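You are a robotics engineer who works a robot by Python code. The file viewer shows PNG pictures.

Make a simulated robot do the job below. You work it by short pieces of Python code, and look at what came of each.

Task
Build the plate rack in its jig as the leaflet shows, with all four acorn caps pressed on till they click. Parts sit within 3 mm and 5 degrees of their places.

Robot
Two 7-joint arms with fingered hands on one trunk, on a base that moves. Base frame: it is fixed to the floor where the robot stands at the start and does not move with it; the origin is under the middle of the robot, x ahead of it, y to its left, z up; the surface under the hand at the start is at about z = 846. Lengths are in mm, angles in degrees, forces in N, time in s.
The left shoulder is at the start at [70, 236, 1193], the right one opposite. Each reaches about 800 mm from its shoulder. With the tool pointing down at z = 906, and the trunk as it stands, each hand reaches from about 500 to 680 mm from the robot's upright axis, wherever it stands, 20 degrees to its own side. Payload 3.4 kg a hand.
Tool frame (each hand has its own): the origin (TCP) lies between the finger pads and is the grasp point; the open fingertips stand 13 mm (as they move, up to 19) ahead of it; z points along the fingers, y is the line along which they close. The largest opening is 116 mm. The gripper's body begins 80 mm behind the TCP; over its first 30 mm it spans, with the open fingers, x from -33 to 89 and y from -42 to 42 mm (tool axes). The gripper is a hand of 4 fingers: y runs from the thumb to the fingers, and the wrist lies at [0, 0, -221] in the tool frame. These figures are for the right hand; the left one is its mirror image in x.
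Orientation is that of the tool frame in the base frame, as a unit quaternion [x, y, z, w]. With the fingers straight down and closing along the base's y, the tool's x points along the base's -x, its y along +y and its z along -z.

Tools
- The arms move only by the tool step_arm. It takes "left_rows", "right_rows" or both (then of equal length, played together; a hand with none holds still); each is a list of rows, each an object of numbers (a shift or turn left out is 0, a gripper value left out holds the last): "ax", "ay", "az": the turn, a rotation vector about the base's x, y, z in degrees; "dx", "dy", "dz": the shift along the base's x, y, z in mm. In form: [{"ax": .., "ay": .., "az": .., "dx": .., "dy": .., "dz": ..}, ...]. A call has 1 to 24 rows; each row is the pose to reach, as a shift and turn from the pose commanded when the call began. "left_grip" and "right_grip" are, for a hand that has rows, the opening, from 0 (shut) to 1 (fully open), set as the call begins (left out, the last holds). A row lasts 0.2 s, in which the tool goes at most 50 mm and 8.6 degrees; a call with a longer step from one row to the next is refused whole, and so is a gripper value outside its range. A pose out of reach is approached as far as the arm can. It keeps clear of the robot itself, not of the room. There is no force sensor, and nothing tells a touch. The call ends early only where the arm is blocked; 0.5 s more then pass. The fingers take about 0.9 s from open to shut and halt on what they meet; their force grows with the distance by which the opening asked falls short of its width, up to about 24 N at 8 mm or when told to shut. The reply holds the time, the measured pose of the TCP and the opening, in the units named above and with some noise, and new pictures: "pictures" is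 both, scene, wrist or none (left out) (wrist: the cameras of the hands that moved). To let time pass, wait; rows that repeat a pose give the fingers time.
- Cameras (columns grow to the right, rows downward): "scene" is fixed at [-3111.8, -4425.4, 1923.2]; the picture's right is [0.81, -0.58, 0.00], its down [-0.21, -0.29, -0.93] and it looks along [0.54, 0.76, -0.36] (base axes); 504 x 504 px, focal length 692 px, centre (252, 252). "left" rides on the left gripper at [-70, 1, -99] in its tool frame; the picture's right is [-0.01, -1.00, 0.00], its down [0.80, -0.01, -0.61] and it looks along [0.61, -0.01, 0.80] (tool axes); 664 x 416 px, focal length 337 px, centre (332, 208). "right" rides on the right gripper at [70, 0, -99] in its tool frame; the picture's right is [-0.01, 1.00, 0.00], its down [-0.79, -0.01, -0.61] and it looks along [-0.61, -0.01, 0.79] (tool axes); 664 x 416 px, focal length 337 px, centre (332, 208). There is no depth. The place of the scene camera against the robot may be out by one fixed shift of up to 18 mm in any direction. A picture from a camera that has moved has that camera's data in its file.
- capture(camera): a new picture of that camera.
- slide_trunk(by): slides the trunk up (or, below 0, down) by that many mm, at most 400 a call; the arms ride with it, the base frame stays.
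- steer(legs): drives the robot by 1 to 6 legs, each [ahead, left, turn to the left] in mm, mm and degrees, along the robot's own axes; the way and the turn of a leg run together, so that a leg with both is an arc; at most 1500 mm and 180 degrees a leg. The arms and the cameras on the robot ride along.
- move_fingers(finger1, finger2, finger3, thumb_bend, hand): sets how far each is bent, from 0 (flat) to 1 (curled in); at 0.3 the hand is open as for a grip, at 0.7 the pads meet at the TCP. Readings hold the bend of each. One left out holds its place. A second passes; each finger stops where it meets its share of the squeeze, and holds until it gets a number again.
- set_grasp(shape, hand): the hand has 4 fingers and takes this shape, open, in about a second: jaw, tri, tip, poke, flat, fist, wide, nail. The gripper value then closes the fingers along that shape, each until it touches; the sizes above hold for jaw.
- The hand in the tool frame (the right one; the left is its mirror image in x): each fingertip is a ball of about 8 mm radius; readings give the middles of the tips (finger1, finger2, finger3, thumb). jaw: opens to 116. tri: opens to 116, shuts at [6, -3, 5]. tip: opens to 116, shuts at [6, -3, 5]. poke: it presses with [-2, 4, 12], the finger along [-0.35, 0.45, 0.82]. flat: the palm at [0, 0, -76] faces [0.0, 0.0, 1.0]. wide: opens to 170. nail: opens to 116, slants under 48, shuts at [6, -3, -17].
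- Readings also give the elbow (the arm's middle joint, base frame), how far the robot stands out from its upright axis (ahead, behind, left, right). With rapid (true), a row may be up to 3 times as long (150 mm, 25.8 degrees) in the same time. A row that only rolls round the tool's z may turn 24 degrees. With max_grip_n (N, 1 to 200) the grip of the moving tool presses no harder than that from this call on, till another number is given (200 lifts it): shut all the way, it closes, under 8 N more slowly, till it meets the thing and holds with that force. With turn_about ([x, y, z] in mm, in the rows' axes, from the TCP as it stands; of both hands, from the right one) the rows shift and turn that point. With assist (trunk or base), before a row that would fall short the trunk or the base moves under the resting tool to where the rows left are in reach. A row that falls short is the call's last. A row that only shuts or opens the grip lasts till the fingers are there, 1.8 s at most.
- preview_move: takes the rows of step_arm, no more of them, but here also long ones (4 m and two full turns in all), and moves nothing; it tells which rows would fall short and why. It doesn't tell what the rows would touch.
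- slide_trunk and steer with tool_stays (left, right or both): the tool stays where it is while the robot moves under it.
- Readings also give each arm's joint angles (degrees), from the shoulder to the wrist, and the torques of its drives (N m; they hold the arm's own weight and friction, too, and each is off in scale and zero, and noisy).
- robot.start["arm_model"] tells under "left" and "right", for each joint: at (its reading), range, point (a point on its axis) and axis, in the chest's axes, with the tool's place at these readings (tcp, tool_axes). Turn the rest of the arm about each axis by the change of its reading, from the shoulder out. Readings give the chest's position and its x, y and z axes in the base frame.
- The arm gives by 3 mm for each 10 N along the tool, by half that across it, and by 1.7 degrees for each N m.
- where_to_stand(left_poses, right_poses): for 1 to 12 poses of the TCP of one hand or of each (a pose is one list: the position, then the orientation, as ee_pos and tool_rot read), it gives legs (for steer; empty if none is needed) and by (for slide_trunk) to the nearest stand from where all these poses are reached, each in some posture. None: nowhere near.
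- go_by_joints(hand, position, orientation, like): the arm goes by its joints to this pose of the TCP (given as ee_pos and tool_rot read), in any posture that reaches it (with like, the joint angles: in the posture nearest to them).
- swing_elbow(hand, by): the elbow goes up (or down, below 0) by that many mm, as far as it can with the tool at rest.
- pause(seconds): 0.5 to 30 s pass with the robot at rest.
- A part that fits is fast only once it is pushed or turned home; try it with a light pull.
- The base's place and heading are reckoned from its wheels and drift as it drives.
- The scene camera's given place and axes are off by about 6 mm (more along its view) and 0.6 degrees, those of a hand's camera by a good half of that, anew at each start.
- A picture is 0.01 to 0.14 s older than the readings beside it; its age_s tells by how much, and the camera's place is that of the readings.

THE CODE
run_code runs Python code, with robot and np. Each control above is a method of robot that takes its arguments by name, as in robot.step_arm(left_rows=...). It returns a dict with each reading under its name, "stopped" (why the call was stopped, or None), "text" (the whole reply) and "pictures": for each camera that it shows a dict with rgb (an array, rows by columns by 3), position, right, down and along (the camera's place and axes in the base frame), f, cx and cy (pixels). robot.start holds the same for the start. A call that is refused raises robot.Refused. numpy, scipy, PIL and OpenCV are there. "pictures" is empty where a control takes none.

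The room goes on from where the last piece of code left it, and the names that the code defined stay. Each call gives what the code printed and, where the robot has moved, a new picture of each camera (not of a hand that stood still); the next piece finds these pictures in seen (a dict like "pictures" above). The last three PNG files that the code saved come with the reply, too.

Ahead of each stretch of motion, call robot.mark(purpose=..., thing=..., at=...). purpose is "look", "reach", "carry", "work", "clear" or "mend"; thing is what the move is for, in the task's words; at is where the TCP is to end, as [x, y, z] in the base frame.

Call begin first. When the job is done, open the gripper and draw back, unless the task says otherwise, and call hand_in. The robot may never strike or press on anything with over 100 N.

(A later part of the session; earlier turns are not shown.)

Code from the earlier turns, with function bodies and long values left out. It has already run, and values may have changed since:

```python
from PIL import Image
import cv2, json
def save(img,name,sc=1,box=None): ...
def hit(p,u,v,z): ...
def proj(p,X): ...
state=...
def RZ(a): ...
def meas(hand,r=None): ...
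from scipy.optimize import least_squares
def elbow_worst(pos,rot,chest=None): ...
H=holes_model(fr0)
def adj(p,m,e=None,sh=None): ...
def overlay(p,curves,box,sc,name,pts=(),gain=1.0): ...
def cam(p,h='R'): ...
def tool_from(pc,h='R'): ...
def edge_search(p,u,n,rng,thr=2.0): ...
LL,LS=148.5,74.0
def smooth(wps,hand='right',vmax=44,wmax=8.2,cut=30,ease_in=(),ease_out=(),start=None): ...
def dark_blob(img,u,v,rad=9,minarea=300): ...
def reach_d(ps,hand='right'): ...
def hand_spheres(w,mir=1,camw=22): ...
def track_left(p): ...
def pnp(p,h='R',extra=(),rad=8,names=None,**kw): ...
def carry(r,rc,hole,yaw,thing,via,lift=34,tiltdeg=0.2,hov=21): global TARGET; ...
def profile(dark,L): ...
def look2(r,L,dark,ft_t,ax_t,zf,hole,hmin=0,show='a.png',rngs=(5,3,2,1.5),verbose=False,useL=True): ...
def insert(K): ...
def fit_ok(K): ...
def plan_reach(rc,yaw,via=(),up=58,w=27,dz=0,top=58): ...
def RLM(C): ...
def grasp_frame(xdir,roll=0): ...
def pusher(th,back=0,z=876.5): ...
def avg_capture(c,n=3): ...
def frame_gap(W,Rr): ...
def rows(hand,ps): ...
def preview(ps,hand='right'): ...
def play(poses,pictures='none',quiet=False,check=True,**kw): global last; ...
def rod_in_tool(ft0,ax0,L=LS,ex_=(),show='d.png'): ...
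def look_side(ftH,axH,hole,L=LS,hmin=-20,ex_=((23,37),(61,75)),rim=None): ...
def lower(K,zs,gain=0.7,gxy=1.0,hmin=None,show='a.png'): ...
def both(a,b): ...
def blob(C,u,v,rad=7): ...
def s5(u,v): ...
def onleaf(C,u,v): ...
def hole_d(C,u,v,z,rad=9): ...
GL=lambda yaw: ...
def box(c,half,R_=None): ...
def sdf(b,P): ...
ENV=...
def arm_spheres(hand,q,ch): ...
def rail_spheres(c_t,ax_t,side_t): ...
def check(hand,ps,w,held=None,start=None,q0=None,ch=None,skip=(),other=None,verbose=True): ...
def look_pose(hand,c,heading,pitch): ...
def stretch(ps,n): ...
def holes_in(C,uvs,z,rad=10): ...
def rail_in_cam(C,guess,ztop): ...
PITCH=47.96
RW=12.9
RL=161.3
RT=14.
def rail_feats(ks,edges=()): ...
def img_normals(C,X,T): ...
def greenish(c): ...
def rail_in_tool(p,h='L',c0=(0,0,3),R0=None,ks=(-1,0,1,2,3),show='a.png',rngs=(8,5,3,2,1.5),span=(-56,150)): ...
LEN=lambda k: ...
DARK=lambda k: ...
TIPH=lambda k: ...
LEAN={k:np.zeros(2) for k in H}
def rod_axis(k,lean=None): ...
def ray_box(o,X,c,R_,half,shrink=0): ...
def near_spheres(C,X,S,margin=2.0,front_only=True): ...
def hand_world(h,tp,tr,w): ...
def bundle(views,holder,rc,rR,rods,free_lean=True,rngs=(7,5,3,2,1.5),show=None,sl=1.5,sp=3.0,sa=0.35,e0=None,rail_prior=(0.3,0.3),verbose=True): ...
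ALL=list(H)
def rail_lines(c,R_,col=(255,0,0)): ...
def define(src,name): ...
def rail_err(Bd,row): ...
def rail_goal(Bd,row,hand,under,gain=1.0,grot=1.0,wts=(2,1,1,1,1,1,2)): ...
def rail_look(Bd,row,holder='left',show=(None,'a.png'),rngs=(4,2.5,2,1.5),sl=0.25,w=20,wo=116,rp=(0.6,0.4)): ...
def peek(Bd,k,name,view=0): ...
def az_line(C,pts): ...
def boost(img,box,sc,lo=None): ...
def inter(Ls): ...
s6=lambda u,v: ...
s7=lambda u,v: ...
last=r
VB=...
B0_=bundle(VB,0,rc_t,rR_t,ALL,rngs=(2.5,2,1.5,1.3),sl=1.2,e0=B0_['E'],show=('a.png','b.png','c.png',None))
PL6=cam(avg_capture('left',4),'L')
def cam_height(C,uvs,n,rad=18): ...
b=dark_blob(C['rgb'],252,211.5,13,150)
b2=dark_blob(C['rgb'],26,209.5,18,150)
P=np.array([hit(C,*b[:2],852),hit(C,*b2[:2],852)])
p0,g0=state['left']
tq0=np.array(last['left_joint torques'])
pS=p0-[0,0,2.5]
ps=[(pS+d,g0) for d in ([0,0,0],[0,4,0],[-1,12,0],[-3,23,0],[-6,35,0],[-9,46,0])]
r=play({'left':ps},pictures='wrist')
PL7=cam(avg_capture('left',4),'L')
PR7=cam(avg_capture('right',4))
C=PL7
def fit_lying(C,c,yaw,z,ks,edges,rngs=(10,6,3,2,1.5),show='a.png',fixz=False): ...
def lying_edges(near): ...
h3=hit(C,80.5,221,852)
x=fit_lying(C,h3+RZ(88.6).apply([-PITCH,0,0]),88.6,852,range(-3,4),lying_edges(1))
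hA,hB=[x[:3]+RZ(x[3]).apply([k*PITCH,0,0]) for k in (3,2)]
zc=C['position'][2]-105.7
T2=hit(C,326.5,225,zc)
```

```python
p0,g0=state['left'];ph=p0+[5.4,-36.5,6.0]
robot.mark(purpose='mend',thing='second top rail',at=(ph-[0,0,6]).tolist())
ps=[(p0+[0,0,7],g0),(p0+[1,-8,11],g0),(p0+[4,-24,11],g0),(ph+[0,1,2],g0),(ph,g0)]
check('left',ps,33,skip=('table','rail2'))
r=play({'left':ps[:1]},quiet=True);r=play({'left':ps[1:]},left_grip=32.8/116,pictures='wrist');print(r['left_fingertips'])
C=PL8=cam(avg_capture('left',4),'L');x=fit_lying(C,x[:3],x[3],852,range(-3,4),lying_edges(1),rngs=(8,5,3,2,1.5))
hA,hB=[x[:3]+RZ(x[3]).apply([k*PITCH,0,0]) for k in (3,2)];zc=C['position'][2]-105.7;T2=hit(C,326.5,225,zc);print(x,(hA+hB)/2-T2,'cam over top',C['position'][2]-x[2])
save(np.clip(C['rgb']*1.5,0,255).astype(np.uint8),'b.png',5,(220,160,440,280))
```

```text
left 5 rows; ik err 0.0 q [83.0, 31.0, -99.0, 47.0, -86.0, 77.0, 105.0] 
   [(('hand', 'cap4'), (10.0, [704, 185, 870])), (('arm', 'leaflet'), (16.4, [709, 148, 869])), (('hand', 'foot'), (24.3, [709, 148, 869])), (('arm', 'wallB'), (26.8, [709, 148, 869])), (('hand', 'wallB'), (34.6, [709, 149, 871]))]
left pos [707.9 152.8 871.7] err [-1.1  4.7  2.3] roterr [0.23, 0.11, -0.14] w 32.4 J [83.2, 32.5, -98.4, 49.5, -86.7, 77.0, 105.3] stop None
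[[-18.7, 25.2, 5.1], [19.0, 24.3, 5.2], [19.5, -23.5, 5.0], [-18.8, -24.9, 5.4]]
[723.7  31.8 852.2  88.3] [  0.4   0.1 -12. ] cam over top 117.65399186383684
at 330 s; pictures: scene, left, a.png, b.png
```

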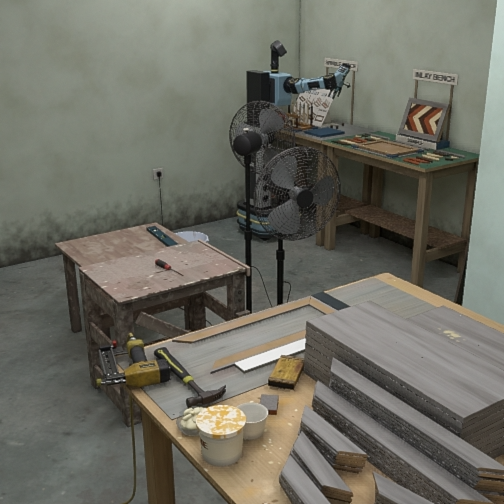

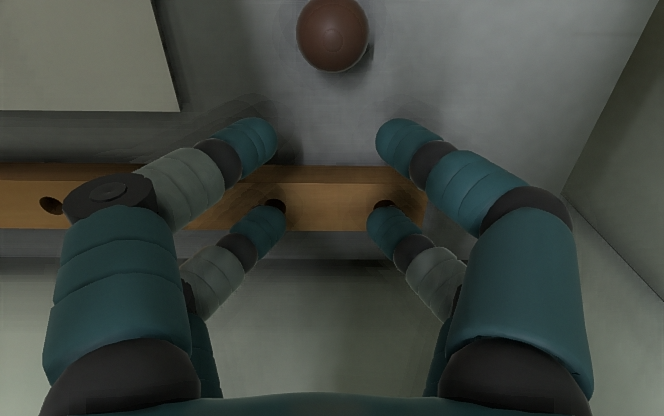

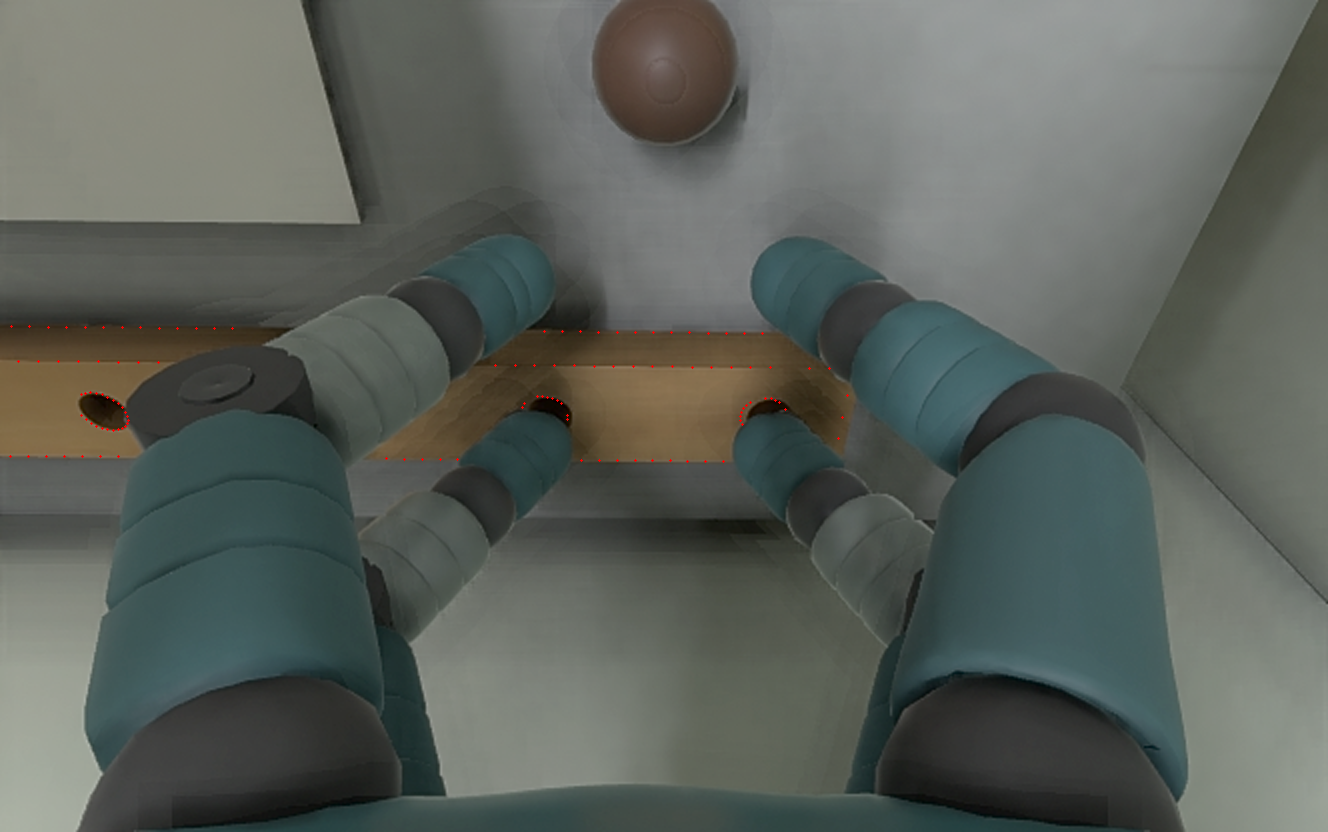

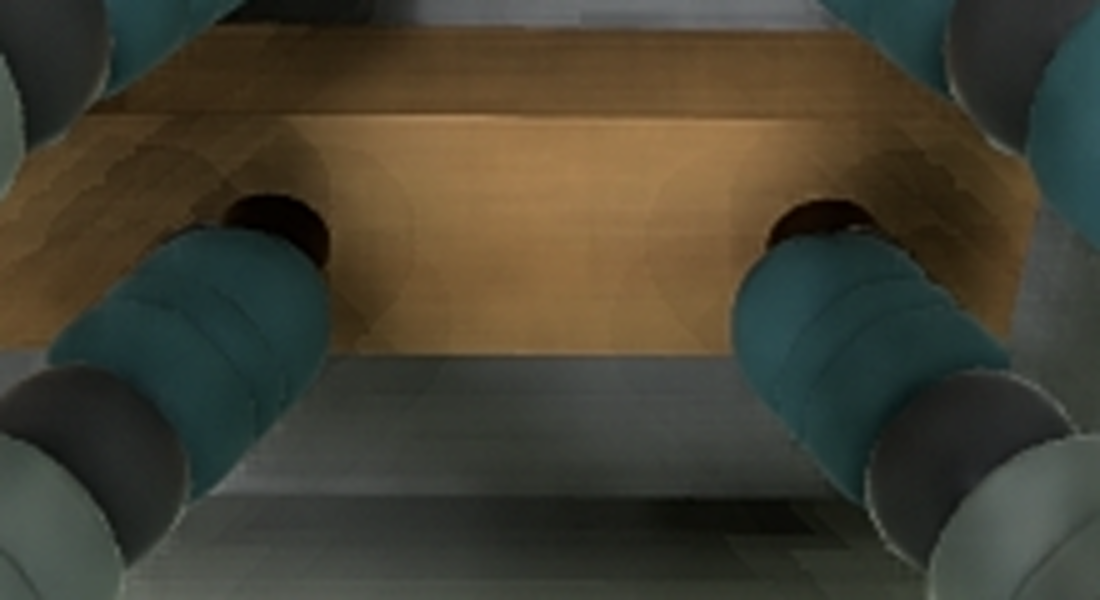

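```python
p0,g0=state['left'];tq0=np.array(last['left_joint torques']);pS=p0+[0.3,1.0,-7.0]
robot.mark(purpose='work',thing='second top rail',at=(pS+[-19,105,0]).tolist())
ps=[(pS+d,g0) for d in ([0,0,2],[0,0,0],[0,3,0],[-0.5,10,0],[-2,21,0],[-4,33,0],[-6,45,0])]
r=play({'left':ps},pictures='wrist');print(np.array(r['left_joint torques'])-tq0,r['left_fingertips'],r['left_elbow'])
C=PL9=cam(avg_capture('left',4),'L');x=fit_lying(C,x[:3]+[-6,42,0],x[3],852,range(-3,4),lying_edges(1),rngs=(12,8,5,3,2,1.5))
hA,hB=[x[:3]+RZ(x[3]).apply([k*PITCH,0,0]) for k in (3,2)];zc=C['position'][2]-105.7;T2=hit(C,326.5,225,zc);print(x,(hA+hB)/2-T2,'cam over top',C['position'][2]-x[2])
```

```text
left pos [703.8 194.7 866. ] err [0.5 0.6 3.6] roterr [0.11, -0.12, -0.14] w 32.4 J [82.0, 36.1, -97.9, 47.6, -86.3, 76.0, 99.7] stop None
[-3.2  2.2 -2.3 -0.  -0.5  0.4  0.1] [[-18.7, 25.2, 5.1], [18.6, 25.8, 4.5], [19.0, -22.9, 4.2], [-18.8, -24.9, 5.4]] [407.7, 228.3, 1156.0]
[719.2  71.5 852.8  88.6] [-1.2 -1.  -4.1] cam over top 109.84793213479884
at 332 s; pictures: scene, left, a.png
```

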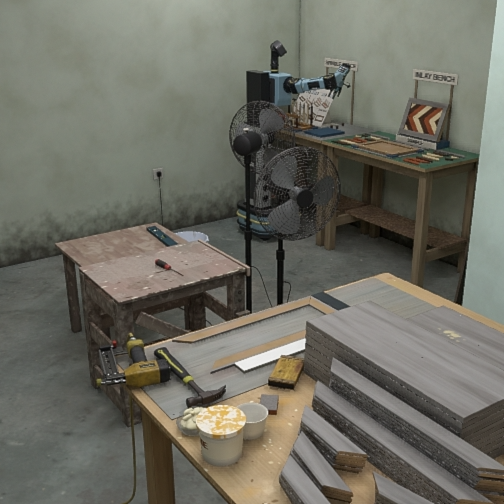

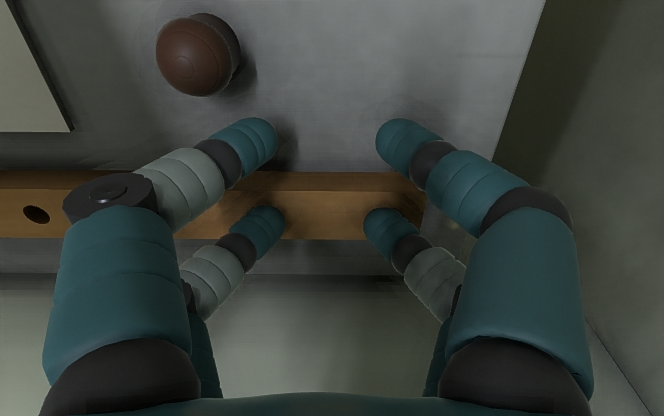

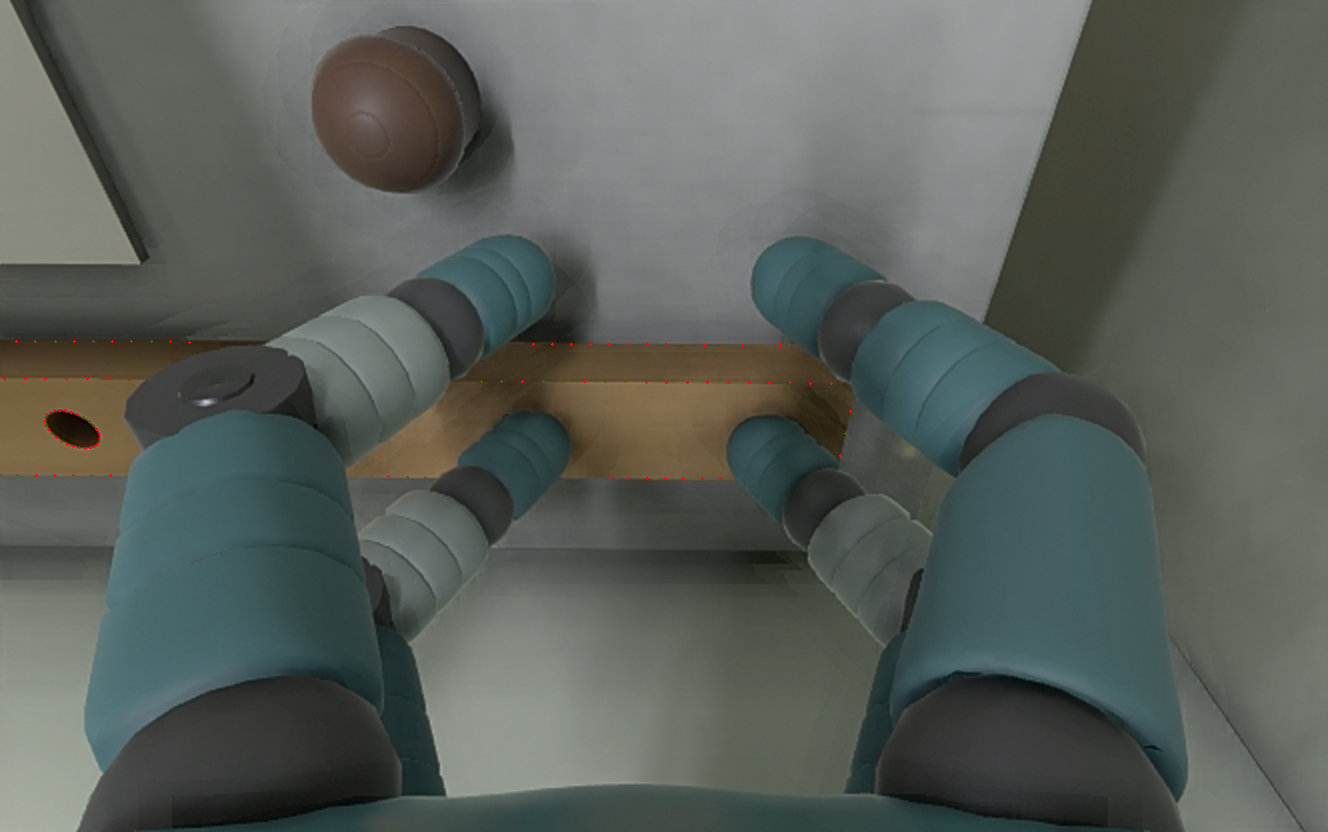

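```python
p0,g0=state['left'];tq0=np.array(last['left_joint torques'])
ps=[(p0+d,g0) for d in ([-1,4,0.2],[-3,13,0.4],[-6,26,0.5],[-9,40,0.6],[-11.5,52,0.7],[-12.5,59,0.8],[-13,61,0.8])]
check('left',ps,33,skip=('table','rail2'))
r=play({'left':ps},pictures='wrist');print(np.array(r['left_joint torques'])-tq0,r['left_fingertips'],r['left_elbow'])
C=PL10=cam(avg_capture('left',4),'L');x=fit_lying(C,x[:3]+[-12,60,0],x[3],852,range(-3,4),lying_edges(1),rngs=(12,8,5,3,2,1.5))
hA,hB=[x[:3]+RZ(x[3]).apply([k*PITCH,0,0]) for k in (3,2)];zc=C['position'][2]-105.7;T2=hit(C,326.5,225,zc);print(x,(hA+hB)/2-T2,'cam over top',C['position'][2]-x[2],tool_from(C,'L')[0]-state['left'][0])
PR7=cam(avg_capture('right',4));save(np.clip(PR7['rgb']*1.5,0,255).astype(np.uint8),'b.png',5,(0,20,150,220))
```

```text
left 7 rows; ik err 0.0 q [81.0, 40.0, -97.0, 44.0, -85.0, 76.0, 92.0] 
   [(('hand', 'wallL'), (7.7, [690, 255, 863])), (('hand', 'cap4'), (8.2, [702, 198, 863])), (('arm', 'wallL'), (26.9, [690, 255, 863])), (('arm', 'wallB'), (34.9, [702, 198, 863])), (('hand', 'wallB'), (42.7, [702, 198, 863]))]
left pos [689.9 257.3 865.9] err [-0.4  2.2  2.7] roterr [0.11, -0.12, -0.14] w 33.2 J [81.5, 41.8, -97.1, 45.7, -85.7, 76.3, 92.0] stop None
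[ 1.6 -0.3  1.1  0.1  0.3 -0.  -0.1] [[-18.7, 25.2, 5.1], [19.1, 23.9, 4.1], [19.3, -26.3, 5.2], [-18.8, -24.9, 5.4]] [388.2, 252.9, 1158.9]
[705.5 136.9 853.8  88.7] [-1.   1.1 -5.2] cam over top 110.88234374717217 [-1.2  1.7  3.5]
at 334 s; pictures: scene, left, a.png, b.png
```

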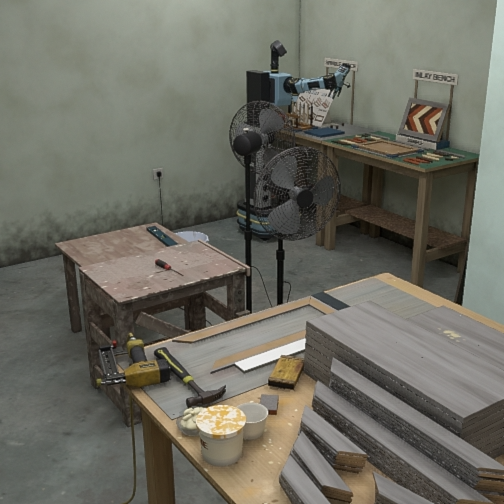

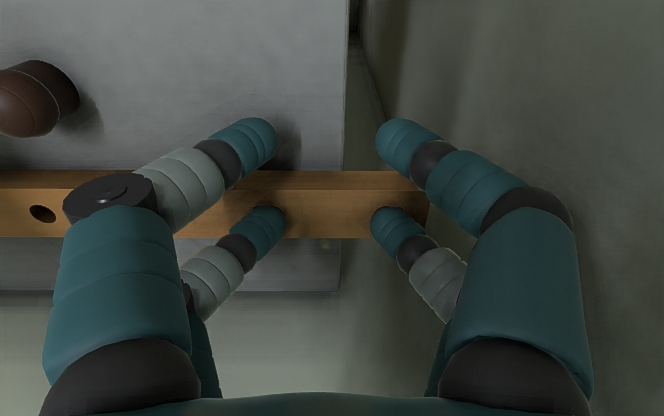

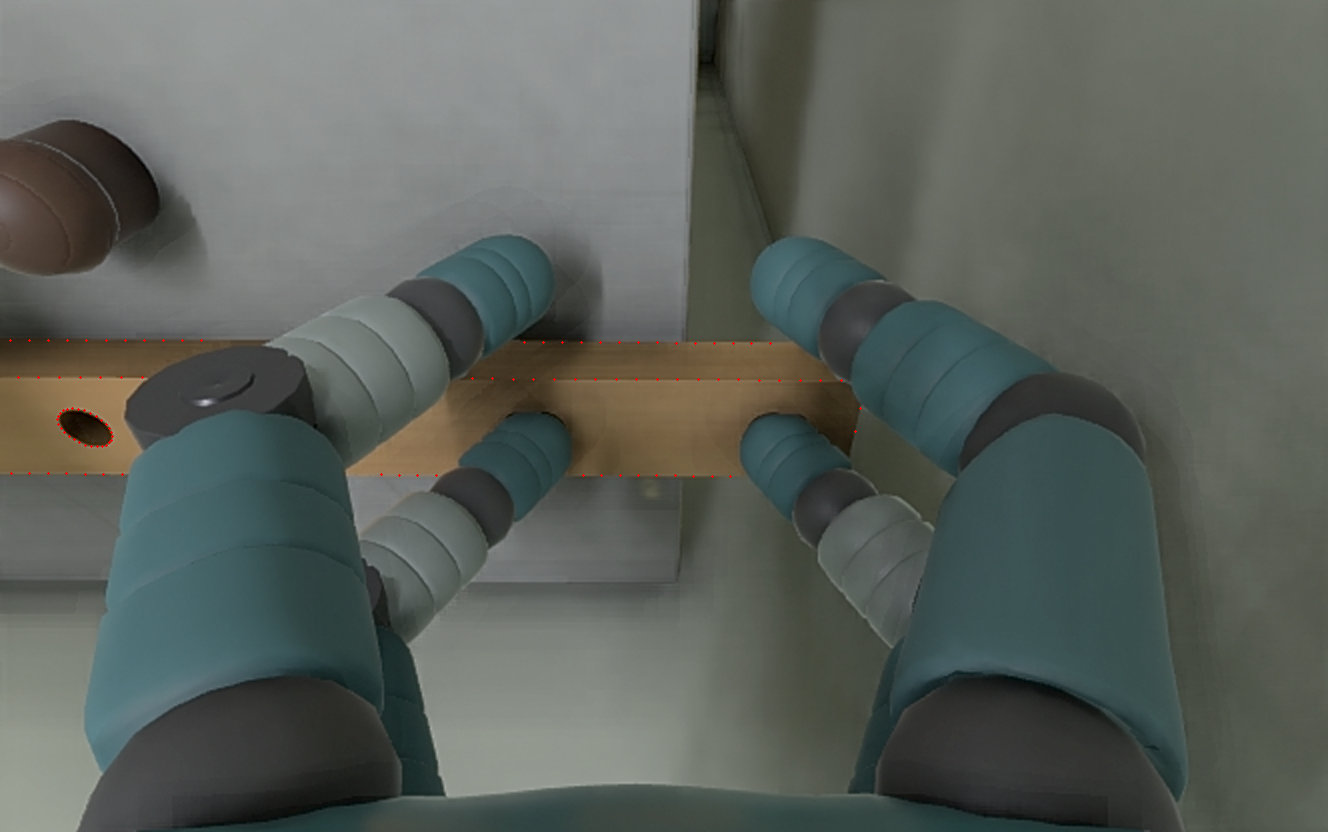

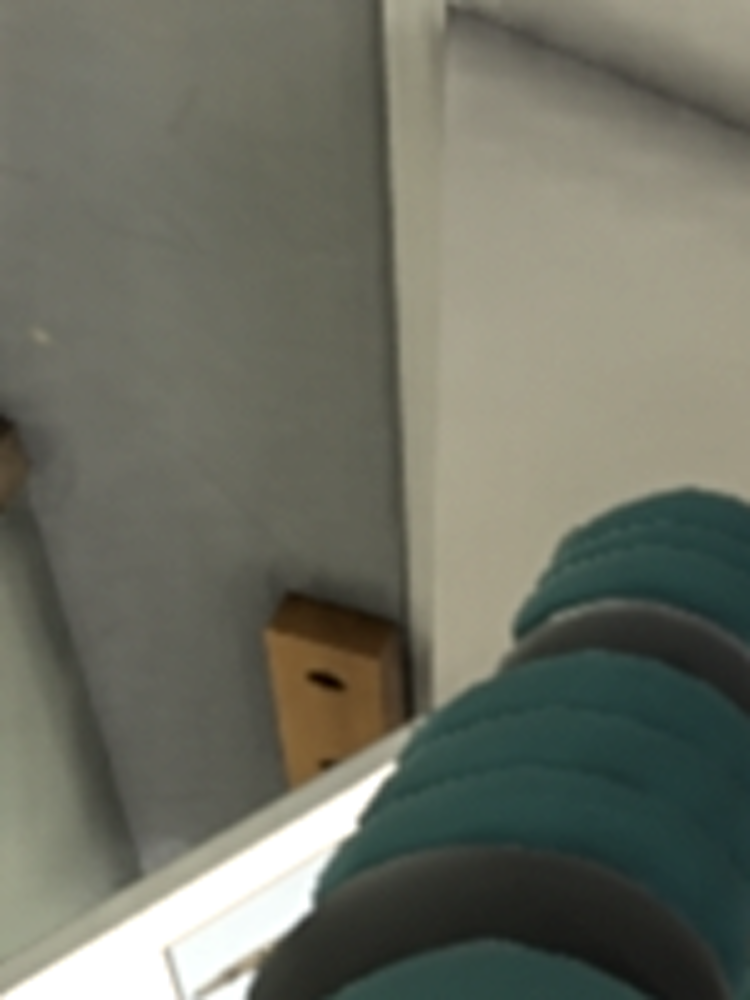

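```python
ENV['rail2']=box([705.5,137,845],[RW,RL,7],RZ(-1.3))
p0,g0=state['left'];gG=GL(88.7);pg=np.array([706.5,151.5,876.])
wps=[(p0+[0,0,14],g0),([692,222,900],GL(168)),([697,178,910],GL(120)),([705,155,902],gG),(pg,gG)]
ps=smooth(wps,hand='left',ease_in=(4,10,20),ease_out=(18,10,4),cut=20,vmax=34,wmax=7)
check('left',ps[1:],39,start=ps[0],skip=('table',));print(max(elbow_worst(p,g)[0][1] for p,g in ps),reach_d(ps,'left'));check('left',[(pg-[0,0,20],gG)],39,start=ps[-1],q0=check.Q[-1],skip=('table','rail2'))
robot.mark(purpose='reach',thing='second top rail',at=[706,152,856])
r=play({'left':ps[:3]},quiet=True);r=play({'left':ps[3:]},left_grip=39/116,pictures='wrist');print(r['left_fingertips'],r['left_elbow'])
C=PL11=cam(avg_capture('left',4),'L');save(C['rgb'],'b.png',2)
```

```text
left 18 rows; ik err 0.0 q [83.0, 32.0, -97.0, 49.0, -88.0, 78.0, 16.0] 
   [(('hand', 'rail2'), (2.5, [690, 254, 871])), (('hand', 'cap4'), (5.4, [706, 152, 876])), (('hand', 'wallL'), (7.1, [690, 254, 871])), (('hand', 'wallB'), (8.7, [706, 152, 876])), (('arm', 'leaflet'), (19.3, [706, 152, 876]))]
248.10540945594934 (538, 556)
left 1 rows; ik err 0.0 q [81.0, 31.0, -97.0, 47.0, -88.0, 76.0, 15.0] 
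   [(('hand', 'cap4'), (-3.0, [706, 152, 856])), (('hand', 'wallB'), (8.7, [706, 152, 856])), (('arm', 'leaflet'), (19.5, [706, 152, 856])), (('hand', 'foot'), (27.2, [706, 152, 856])), (('arm', 'wallB'), (29.5, [706, 152, 856]))]
left pos [706.2 154.  877.3] err [-0.3  2.5  1.3] roterr [-0.4, 0.25, -0.32] w 37.9 J [82.3, 33.9, -95.2, 51.0, -88.7, 78.6, 15.6] stop None
[[-19.2, 27.4, 5.5], [18.7, 26.8, 4.3], [18.8, -26.6, 5.5], [-18.7, -28.1, 5.3]] [410.6, 219.1, 1158.4]
at 339 s; pictures: scene, left, b.png
```

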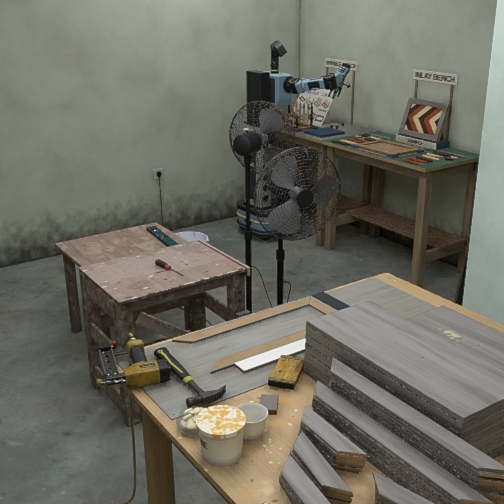

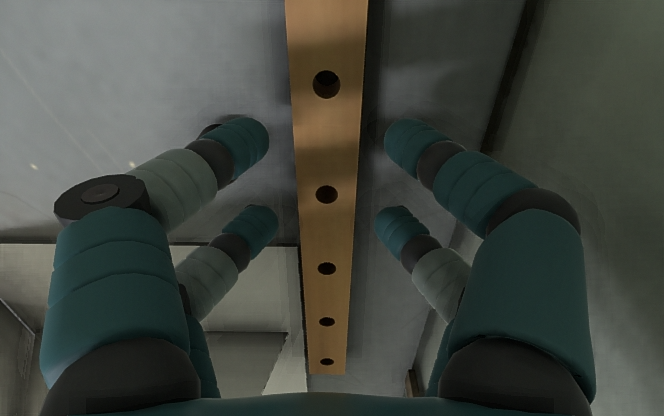

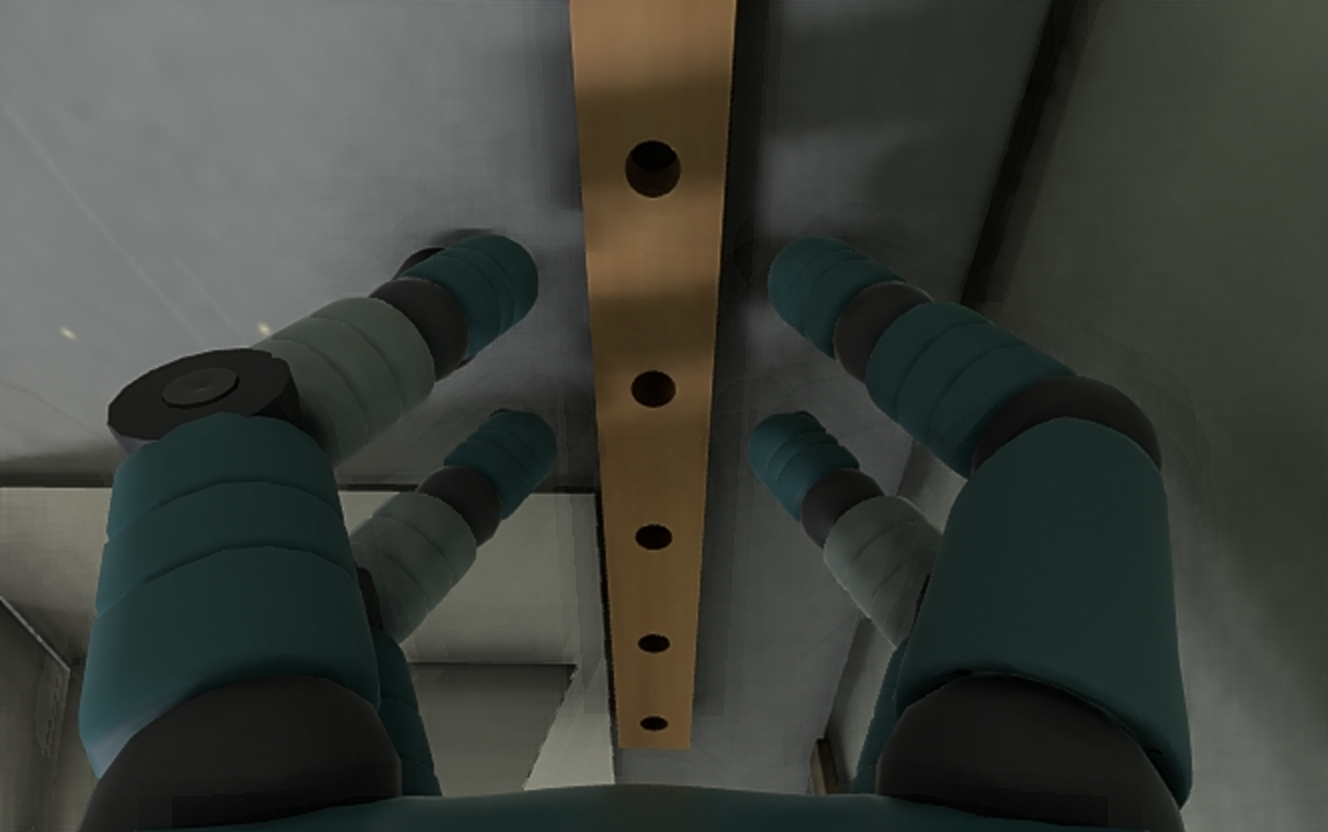

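```python
C=PL11
HR=np.r_[holes_in(C,[(326.5,84.5)],852,20),holes_in(C,[(326.5,194)],852,15),holes_in(C,[(326.5,268.5),(327,321.5),(327,361.5)],852,13)];print(HR,np.linalg.norm(np.diff(HR,axis=0),axis=1))
pitch=np.linalg.norm(HR[-1]-HR[0])/4;ztop=C['position'][2]-(C['position'][2]-852)*PITCH/pitch;zc=C['position'][2]-106.2
HR=np.r_[holes_in(C,[(326.5,194)],ztop,15),holes_in(C,[(327,361.5)],ztop,13)]
T1,T2=hit(C,327,141,zc),hit(C,326.5,225,zc);Tm=(T1+T2)/2;print('ztop',ztop,'tips over top',zc-ztop,'tips mid',Tm,'middle hole',HR[0],'yaw',np.degrees(np.arctan2(*(HR[0]-HR[1])[1::-1])),np.degrees(np.arctan2(*(T1-T2)[1::-1])))
print('foot edge',hit(C,250,245.5,843),'(was y=95)')
S=hand_spheres(38,-1);tp,tr=tool_from(C,'L');W=tp+tr.apply(S[:,:3])-[0,0,zc-ztop+4.4]
for dy in (-3,0,3): print(dy,(np.linalg.norm(W+[0,dy,0]-[657,154.5,855.5],axis=1)-S[:,3]-9.7).min())
```

```text
[[704.3 186.5 852. ]
 [703.3 138.4 852. ]
 [702.2  90.3 852. ]
 [701.2  42.3 852. ]
 [700.   -5.5 852. ]] [48.1 48.1 48.  47.8]
ztop 852.1021736221509 tips over top 16.170577499108845 tips mid [703.9 153.4 868.3] middle hole [703.3 138.4 852.1] yaw 88.71873193909718 88.35584008187575
foot edge [661.  99. 843.] (was y=95)
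-3 3.0903521439262462
0 4.509309626277091
3 2.2493123094049743
at 339 s; pictures: none, as the robot has not moved
```

```python
p0,g0=state['left'];g1=RZ(0.3)*g0;pg=p0+[-0.2,1.8,-20.0]
r=play({'left':[(p0+[-0.2,1.5,-3],g1),(pg+[0,0,10],g1),(pg+[0,0,3.5],g1),(pg,g1)]},left_grip=35/116,pictures='wrist');print(r['left_fingertips'])
C=PL12=cam(avg_capture('left',4),'L');save(np.clip(C['rgb']*1.4,0,255).astype(np.uint8),'b.png',2)
rc_t,rR_t=rail_in_tool(C,c0=(17.5,0.8,1.5),ks=(-1,0,1,2),rngs=(12,8,5,3,2,1.5),span=(-70,130),show=None)
```

```text
left pos [706.1 155.7 857. ] err [-0.2  2.4  1. ] roterr [-0.24, 0.25, 0.03] w 36.5 J [80.3, 32.7, -95.3, 48.6, -88.9, 76.7, 15.0] stop None
[[-18.9, 24.7, 4.4], [18.9, 26.4, 4.1], [19.4, -24.7, 4.1], [-18.6, -25.8, 4.3]]
rail in tool [17.79, 0.64, 5.36] rot [0.1, -0.28, 0.48] bias [-0.18, -0.16]
at 340 s; pictures: scene, left, b.png
```

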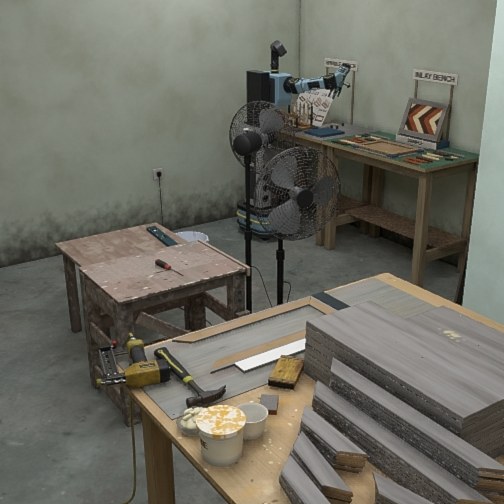

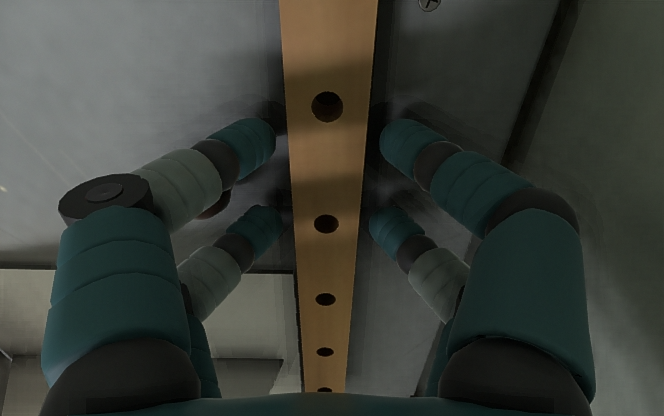

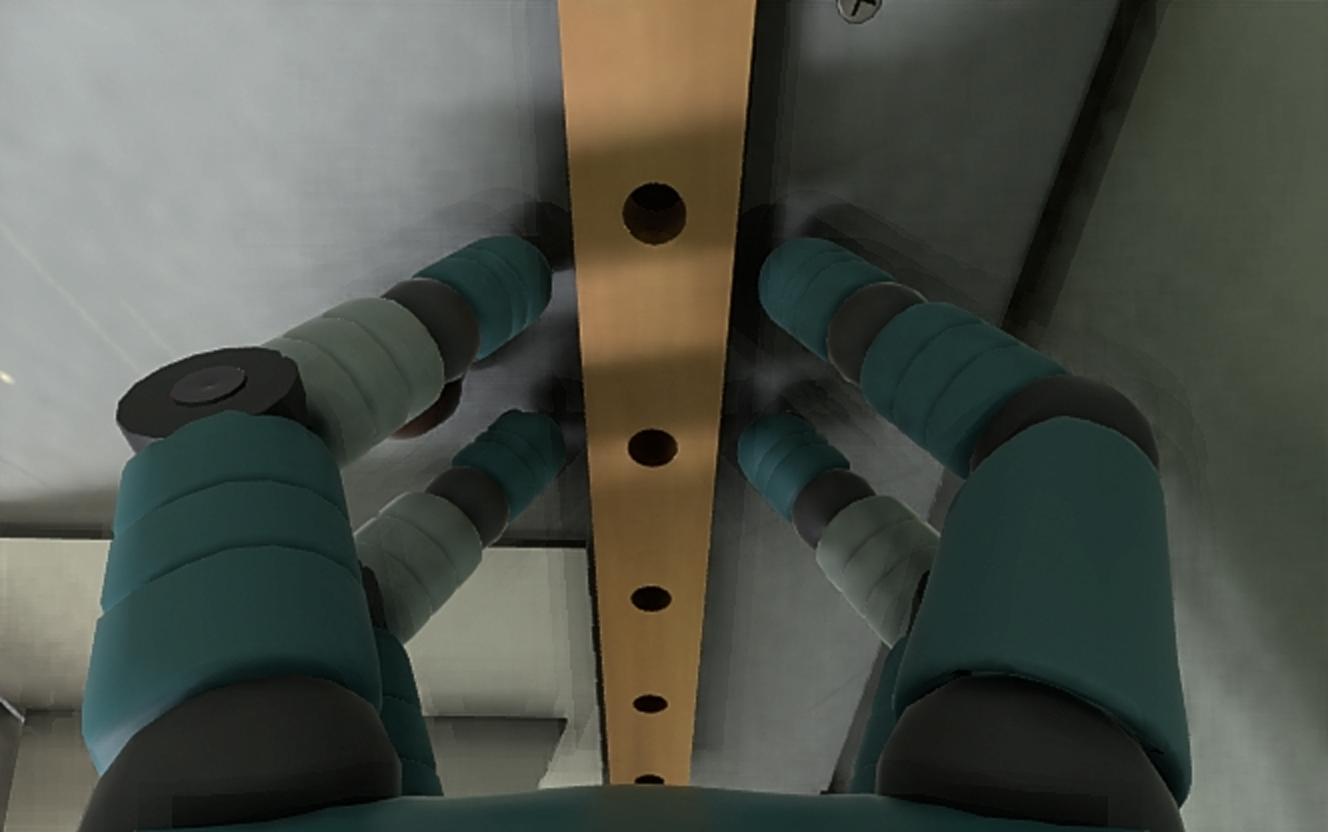

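```python
p0,g0=state['left'];p0=p0-[0,0,2.1]
r=play({'left':[(p0,g0)]*2},quiet=True)
r=play({'left':[(p0,g0)]},left_grip=0.0,max_grip_n=20);print(r['left_fingertips'])
robot.mark(purpose='carry',thing='second top rail',at=[390,-158,1030])
r=play({'left':[(p0+[x_,0,z],g0) for x_,z in ((0,3),(0.5,9),(1.5,19),(3,32))]},pictures='wrist');print(r['left_fingertips'])
pl=avg_capture('left',4);save(np.clip(pl['rgb']*1.4,0,255).astype(np.uint8),'b.png',2)
rc_t,rR_t=rail_in_tool(pl,c0=rc_t-[0,0,3],R0=rR_t,ks=(-1,0,1,2),rngs=(8,5,3,2,1.5),span=(-70,130))
```

```text
left pos [705.  155.5 855.3] err [-1.3  2.2  1.4] roterr [-0.24, 0.25, -0.13] w 23.9 J [80.0, 32.7, -95.4, 48.5, -88.9, 76.3, 15.0] stop None
[[-19.6, 18.1, 4.7], [19.0, 18.0, 3.7], [18.6, -18.2, 4.1], [-19.0, -18.0, 3.1]]
left pos [707.6 156.  888.8] err [-1.7  2.7  2.9] roterr [-0.16, 0.16, -0.13] w 23.7 J [83.3, 33.5, -94.7, 49.9, -88.7, 79.9, 15.4] stop None
[[-19.6, 18.1, 4.7], [19.0, 18.0, 3.7], [18.6, -18.2, 4.1], [-19.0, -18.0, 3.1]]
rail in tool [17.97, 1.06, 1.55] rot [0.15, -0.39, 0.34] bias [-0.16, -0.19]
at 343 s; pictures: scene, left, b.png, a.png
```

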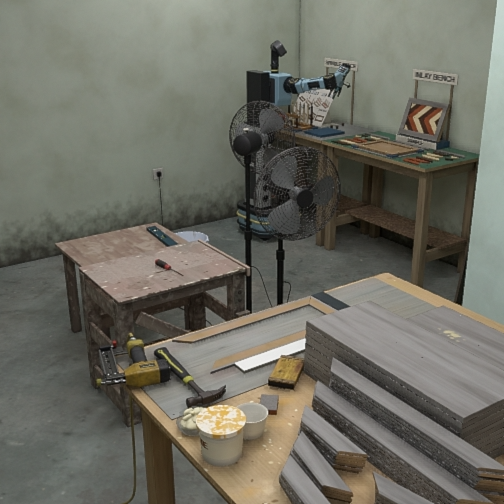

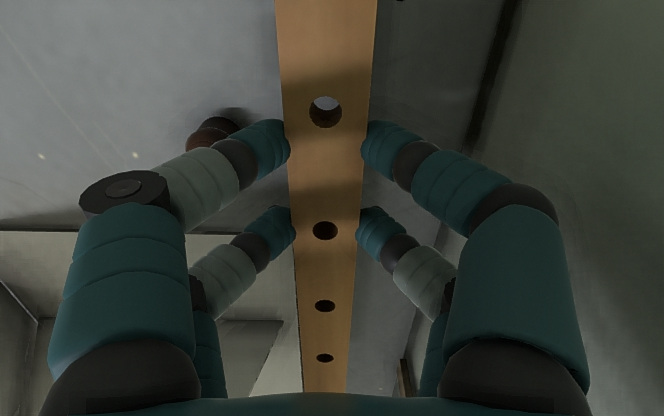

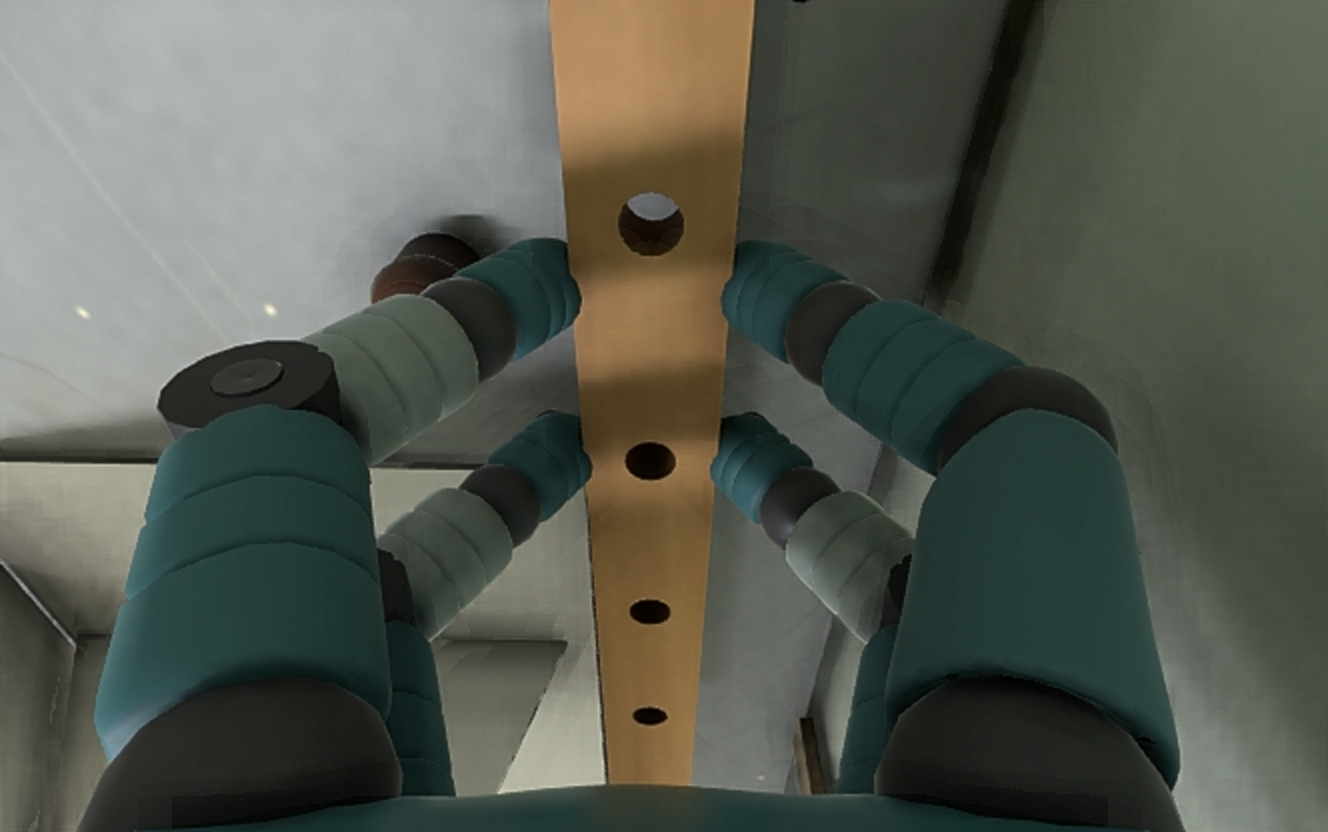

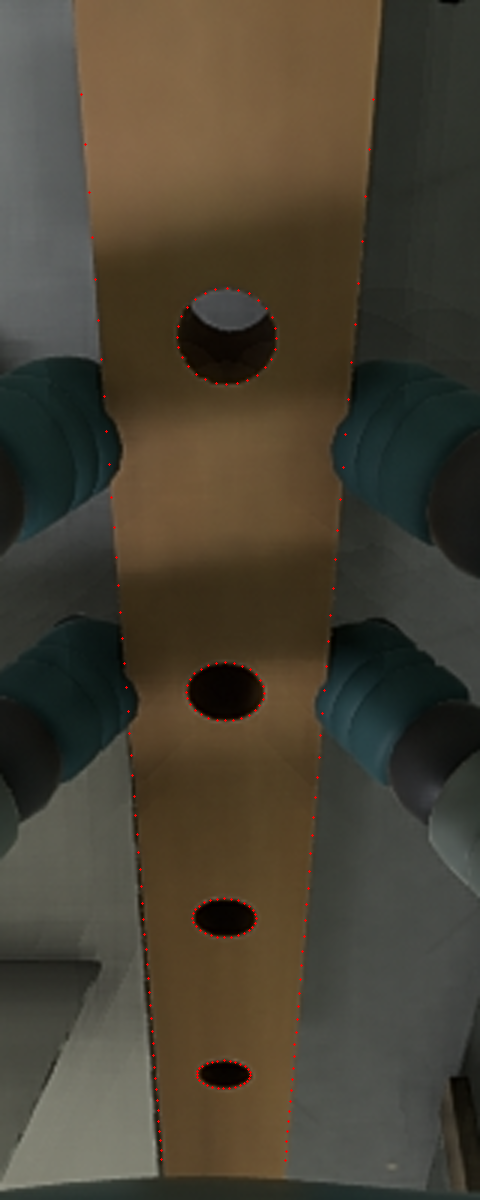

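```python
del ENV['rail2']
BC=(H['B0']+H['B6'])/2
gB=RZ(-1.58)*RZ(90)*RZ(180)*rR_t.inv();held=rail_spheres(rc_t+[0,0,7],[1,0,0],[0,1,0])
hov=BC+[27+2,-2.5,LL+24.7+7+RT-2]-gB.apply(rc_t)
wps=[([708,152,1000],gG),([706,146,1120],gG),([690,100,1158],gB),([600,-20,1158],gB),([490,-135,1120],gB),(hov+[12,0,14],gB),(hov,gB)]
ps=smooth(wps,hand='left',ease_in=(20,30),ease_out=(26,18,10,4),cut=36,vmax=39,wmax=7.2)
RH_=meas('right');other=np.r_[np.c_[RH_[0]+RH_[1].apply(hand_spheres(116)[:,:3]),hand_spheres(116)[:,3]],arm_spheres('right',last['right_joint angles'],last['chest position'])]
c=check('left',ps,24,held=held,other=other,skip=('table',));print(hov,np.array(check.Q).max(0).round(),max(elbow_worst(p,g)[0][1] for p,g in ps),reach_d(ps,'left'),preview(ps,'left'))
assert c>9 and max(elbow_worst(p,g)[0][1] for p,g in ps)<272
r=play({'left':ps+[ps[-1]]},pictures='wrist');print(r['left_fingertips'])
pl=avg_capture('left',4);pr=avg_capture('right',4)
rc_t,rR_t=rail_in_tool(pl,c0=rc_t,R0=rR_t,ks=(-1,0,1,2),rngs=(5,3,2,1.5),span=(-70,130),show=None)
save(pr['rgb'],'b.png',5,(220,130,440,350))
```

```text
left 22 rows; ik err 0.0 q [106.0, 18.0, -87.0, 114.0, -73.0, 90.0, 95.0] 
   [(('hand', 'wallB'), (9.5, [709, 153, 893])), (('held', 'B0'), (15.4, [421, -158, 1060])), (('held', 'strut'), (16.0, [707, 148, 1070])), (('hand', 'B3'), (17.4, [421, -158, 1060])), (('hand', 'leaflet'), (17.5, [707, 149, 1063]))]
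[ 420.6 -158.4 1059.6] [110.  35. -84. 114. -70. 109.  95.] 220.08423186747044 (362, 556) True
left pos [ 419.7 -154.5 1060.8] err [-0.9  3.9  1.2] roterr [-0.1, 0.17, -0.22] w 23.7 J [112.7, 19.8, -92.2, 115.8, -68.2, 85.2, 93.3] stop None
[[-19.6, 18.1, 4.7], [19.0, 18.0, 3.7], [18.6, -18.2, 4.1], [-19.0, -18.0, 3.1]]
rail in tool [18.0, 0.81, 1.24] rot [0.27, -0.67, 0.11] bias [-0.17, -0.05]
at 348 s; pictures: scene, left, b.png
```

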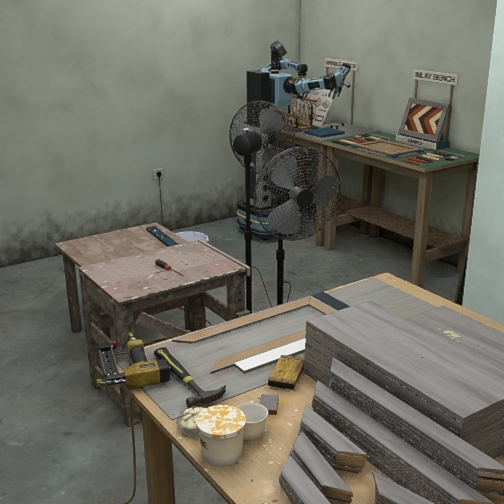

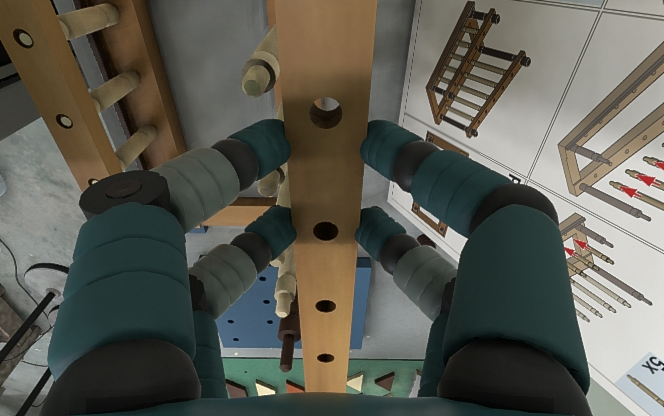

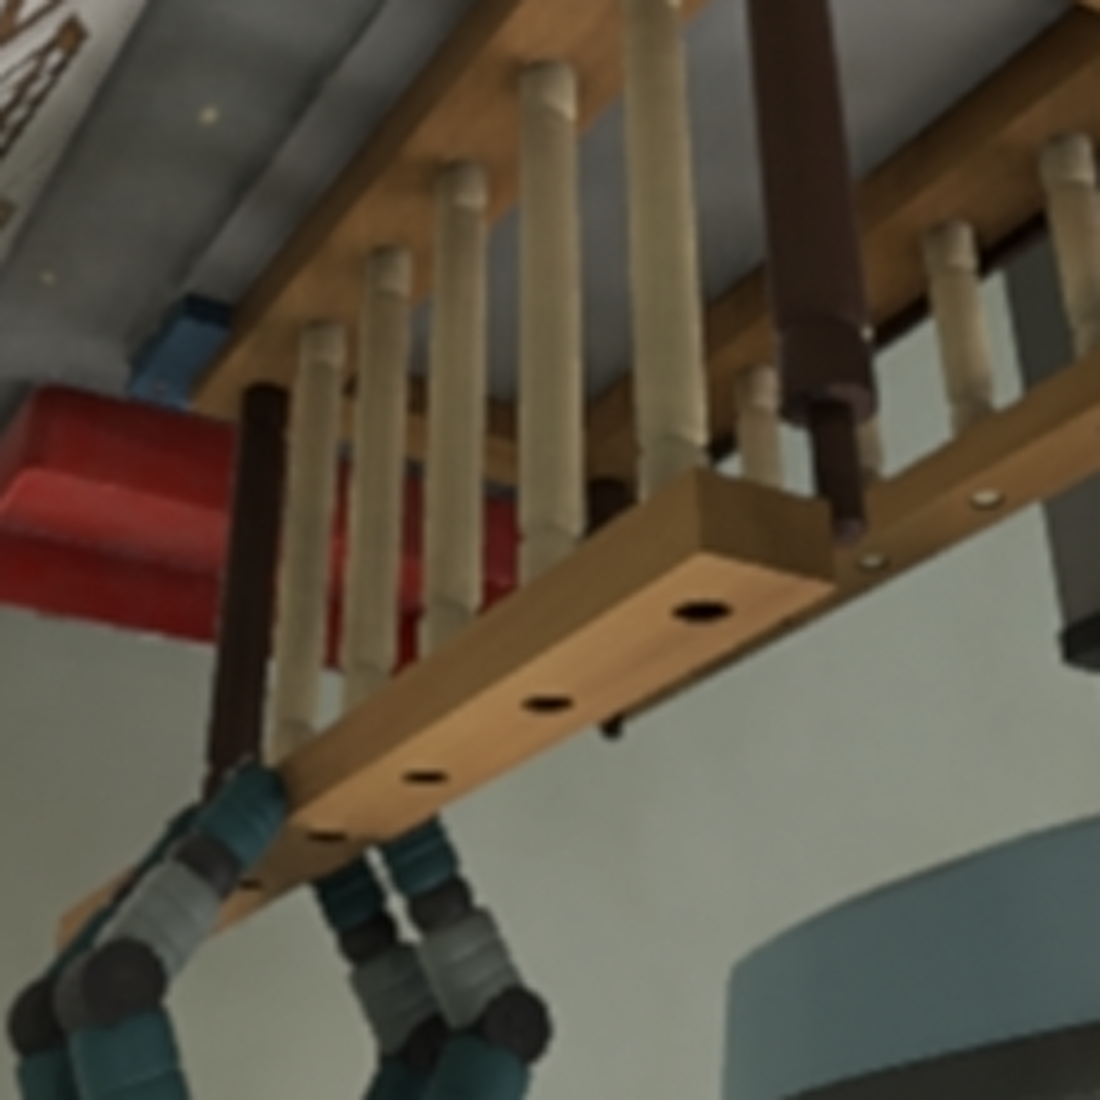

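```python
VC=[dict(C=cam(pl,'L'),h='L',w=20,rail=True),dict(C=cam(pr),h='R',w=116,rail=True),VB[1],VB[0],VB[2]]
e0=np.r_[[[-1,2,-1,-0.2,-0.1,0]],[B0_['E'][1]],[B0_['E'][1]],[B0_['E'][0]],[B0_['E'][2]]]
for k in ALL: LEAN[k]=np.zeros(2)
Bd=bundle(VC,0,rc_t,rR_t,ALL,rngs=(6,4,2.5),e0=e0,sl=0.4)
Bd=bundle(VC,0,Bd['rc'],Bd['rR'],ALL,rngs=(2,1.5,1.5,1.2),e0=Bd['E'],sl=0.8,show=('a.png','b.png'))
for k in ALL[:7]: print(k,Bd['lean'][k].round(2),Bd['sd'][k].round(2))
print(Bd['c']-BC,np.degrees((Bd['R']*RZ(-91.58).inv()).as_rotvec()).round(2).tolist(),Bd['tp']-state['left'][0],Bd['rc'])
Image.fromarray(overlay(Bd['Cs'][1],rail_lines(Bd['c'],Bd['R']),(220,210,410,340),7,None,gain=1.2)).save('c.png')
```

```text
E [[0.54, 1.19, -1.17, -0.01, 0.06, 0.07], [2.05, 0.68, -1.79, -0.03, 0.2, -0.06], [-1.62, -0.05, 1.02, -0.05, -0.05, -0.04], [-0.76, 2.06, -1.04, -0.29, -0.14, 0.01], [-1.62, 2.64, -1.33, -0.26, -0.1, 0.14]] bias [[0.04, 0.22, -0.29], [0.26, -0.22, -0.18], [0.05, -0.21, 0.0], [-0.09, 0.2, -0.0], [-0.12, 0.2, 0.0]] pts 29
E [[0.87, 1.48, -1.24, -0.06, 0.11, 0.08], [2.37, 0.7, -1.76, -0.04, 0.24, -0.05], [-1.68, 0.08, 1.51, -0.07, -0.09, -0.03], [-0.51, 2.22, -1.11, -0.31, -0.09, 0.03], [-1.41, 2.8, -1.43, -0.29, -0.05, 0.15]] bias [[0.01, 0.24, -0.33], [0.29, -0.23, -0.15], [0.06, -0.24, -0.0], [-0.04, 0.15, -0.0], [-0.11, 0.16, 0.0]] pts 29
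B0 [-0.6  1.1] [0.3 0.6]
B1 [-0.2  1.2] [0.3 0.6]
B2 [-0.3  0.8] [0.2 0.1]
B3 [-0.   0.6] [0.2 0.2]
B4 [0.5 0.3] [0.2 0.2]
B5 [ 0.1 -0. ] [0.2 0.3]
B6 [ 0.4 -1. ] [0.2 0.2]
[ 28.4   2.4 192. ] [-0.06, -0.42, 0.25] [-0.8  5.  -0.5] [18.1  0.8  1.3]
at 348 s; pictures: a.png, b.png, c.png
```

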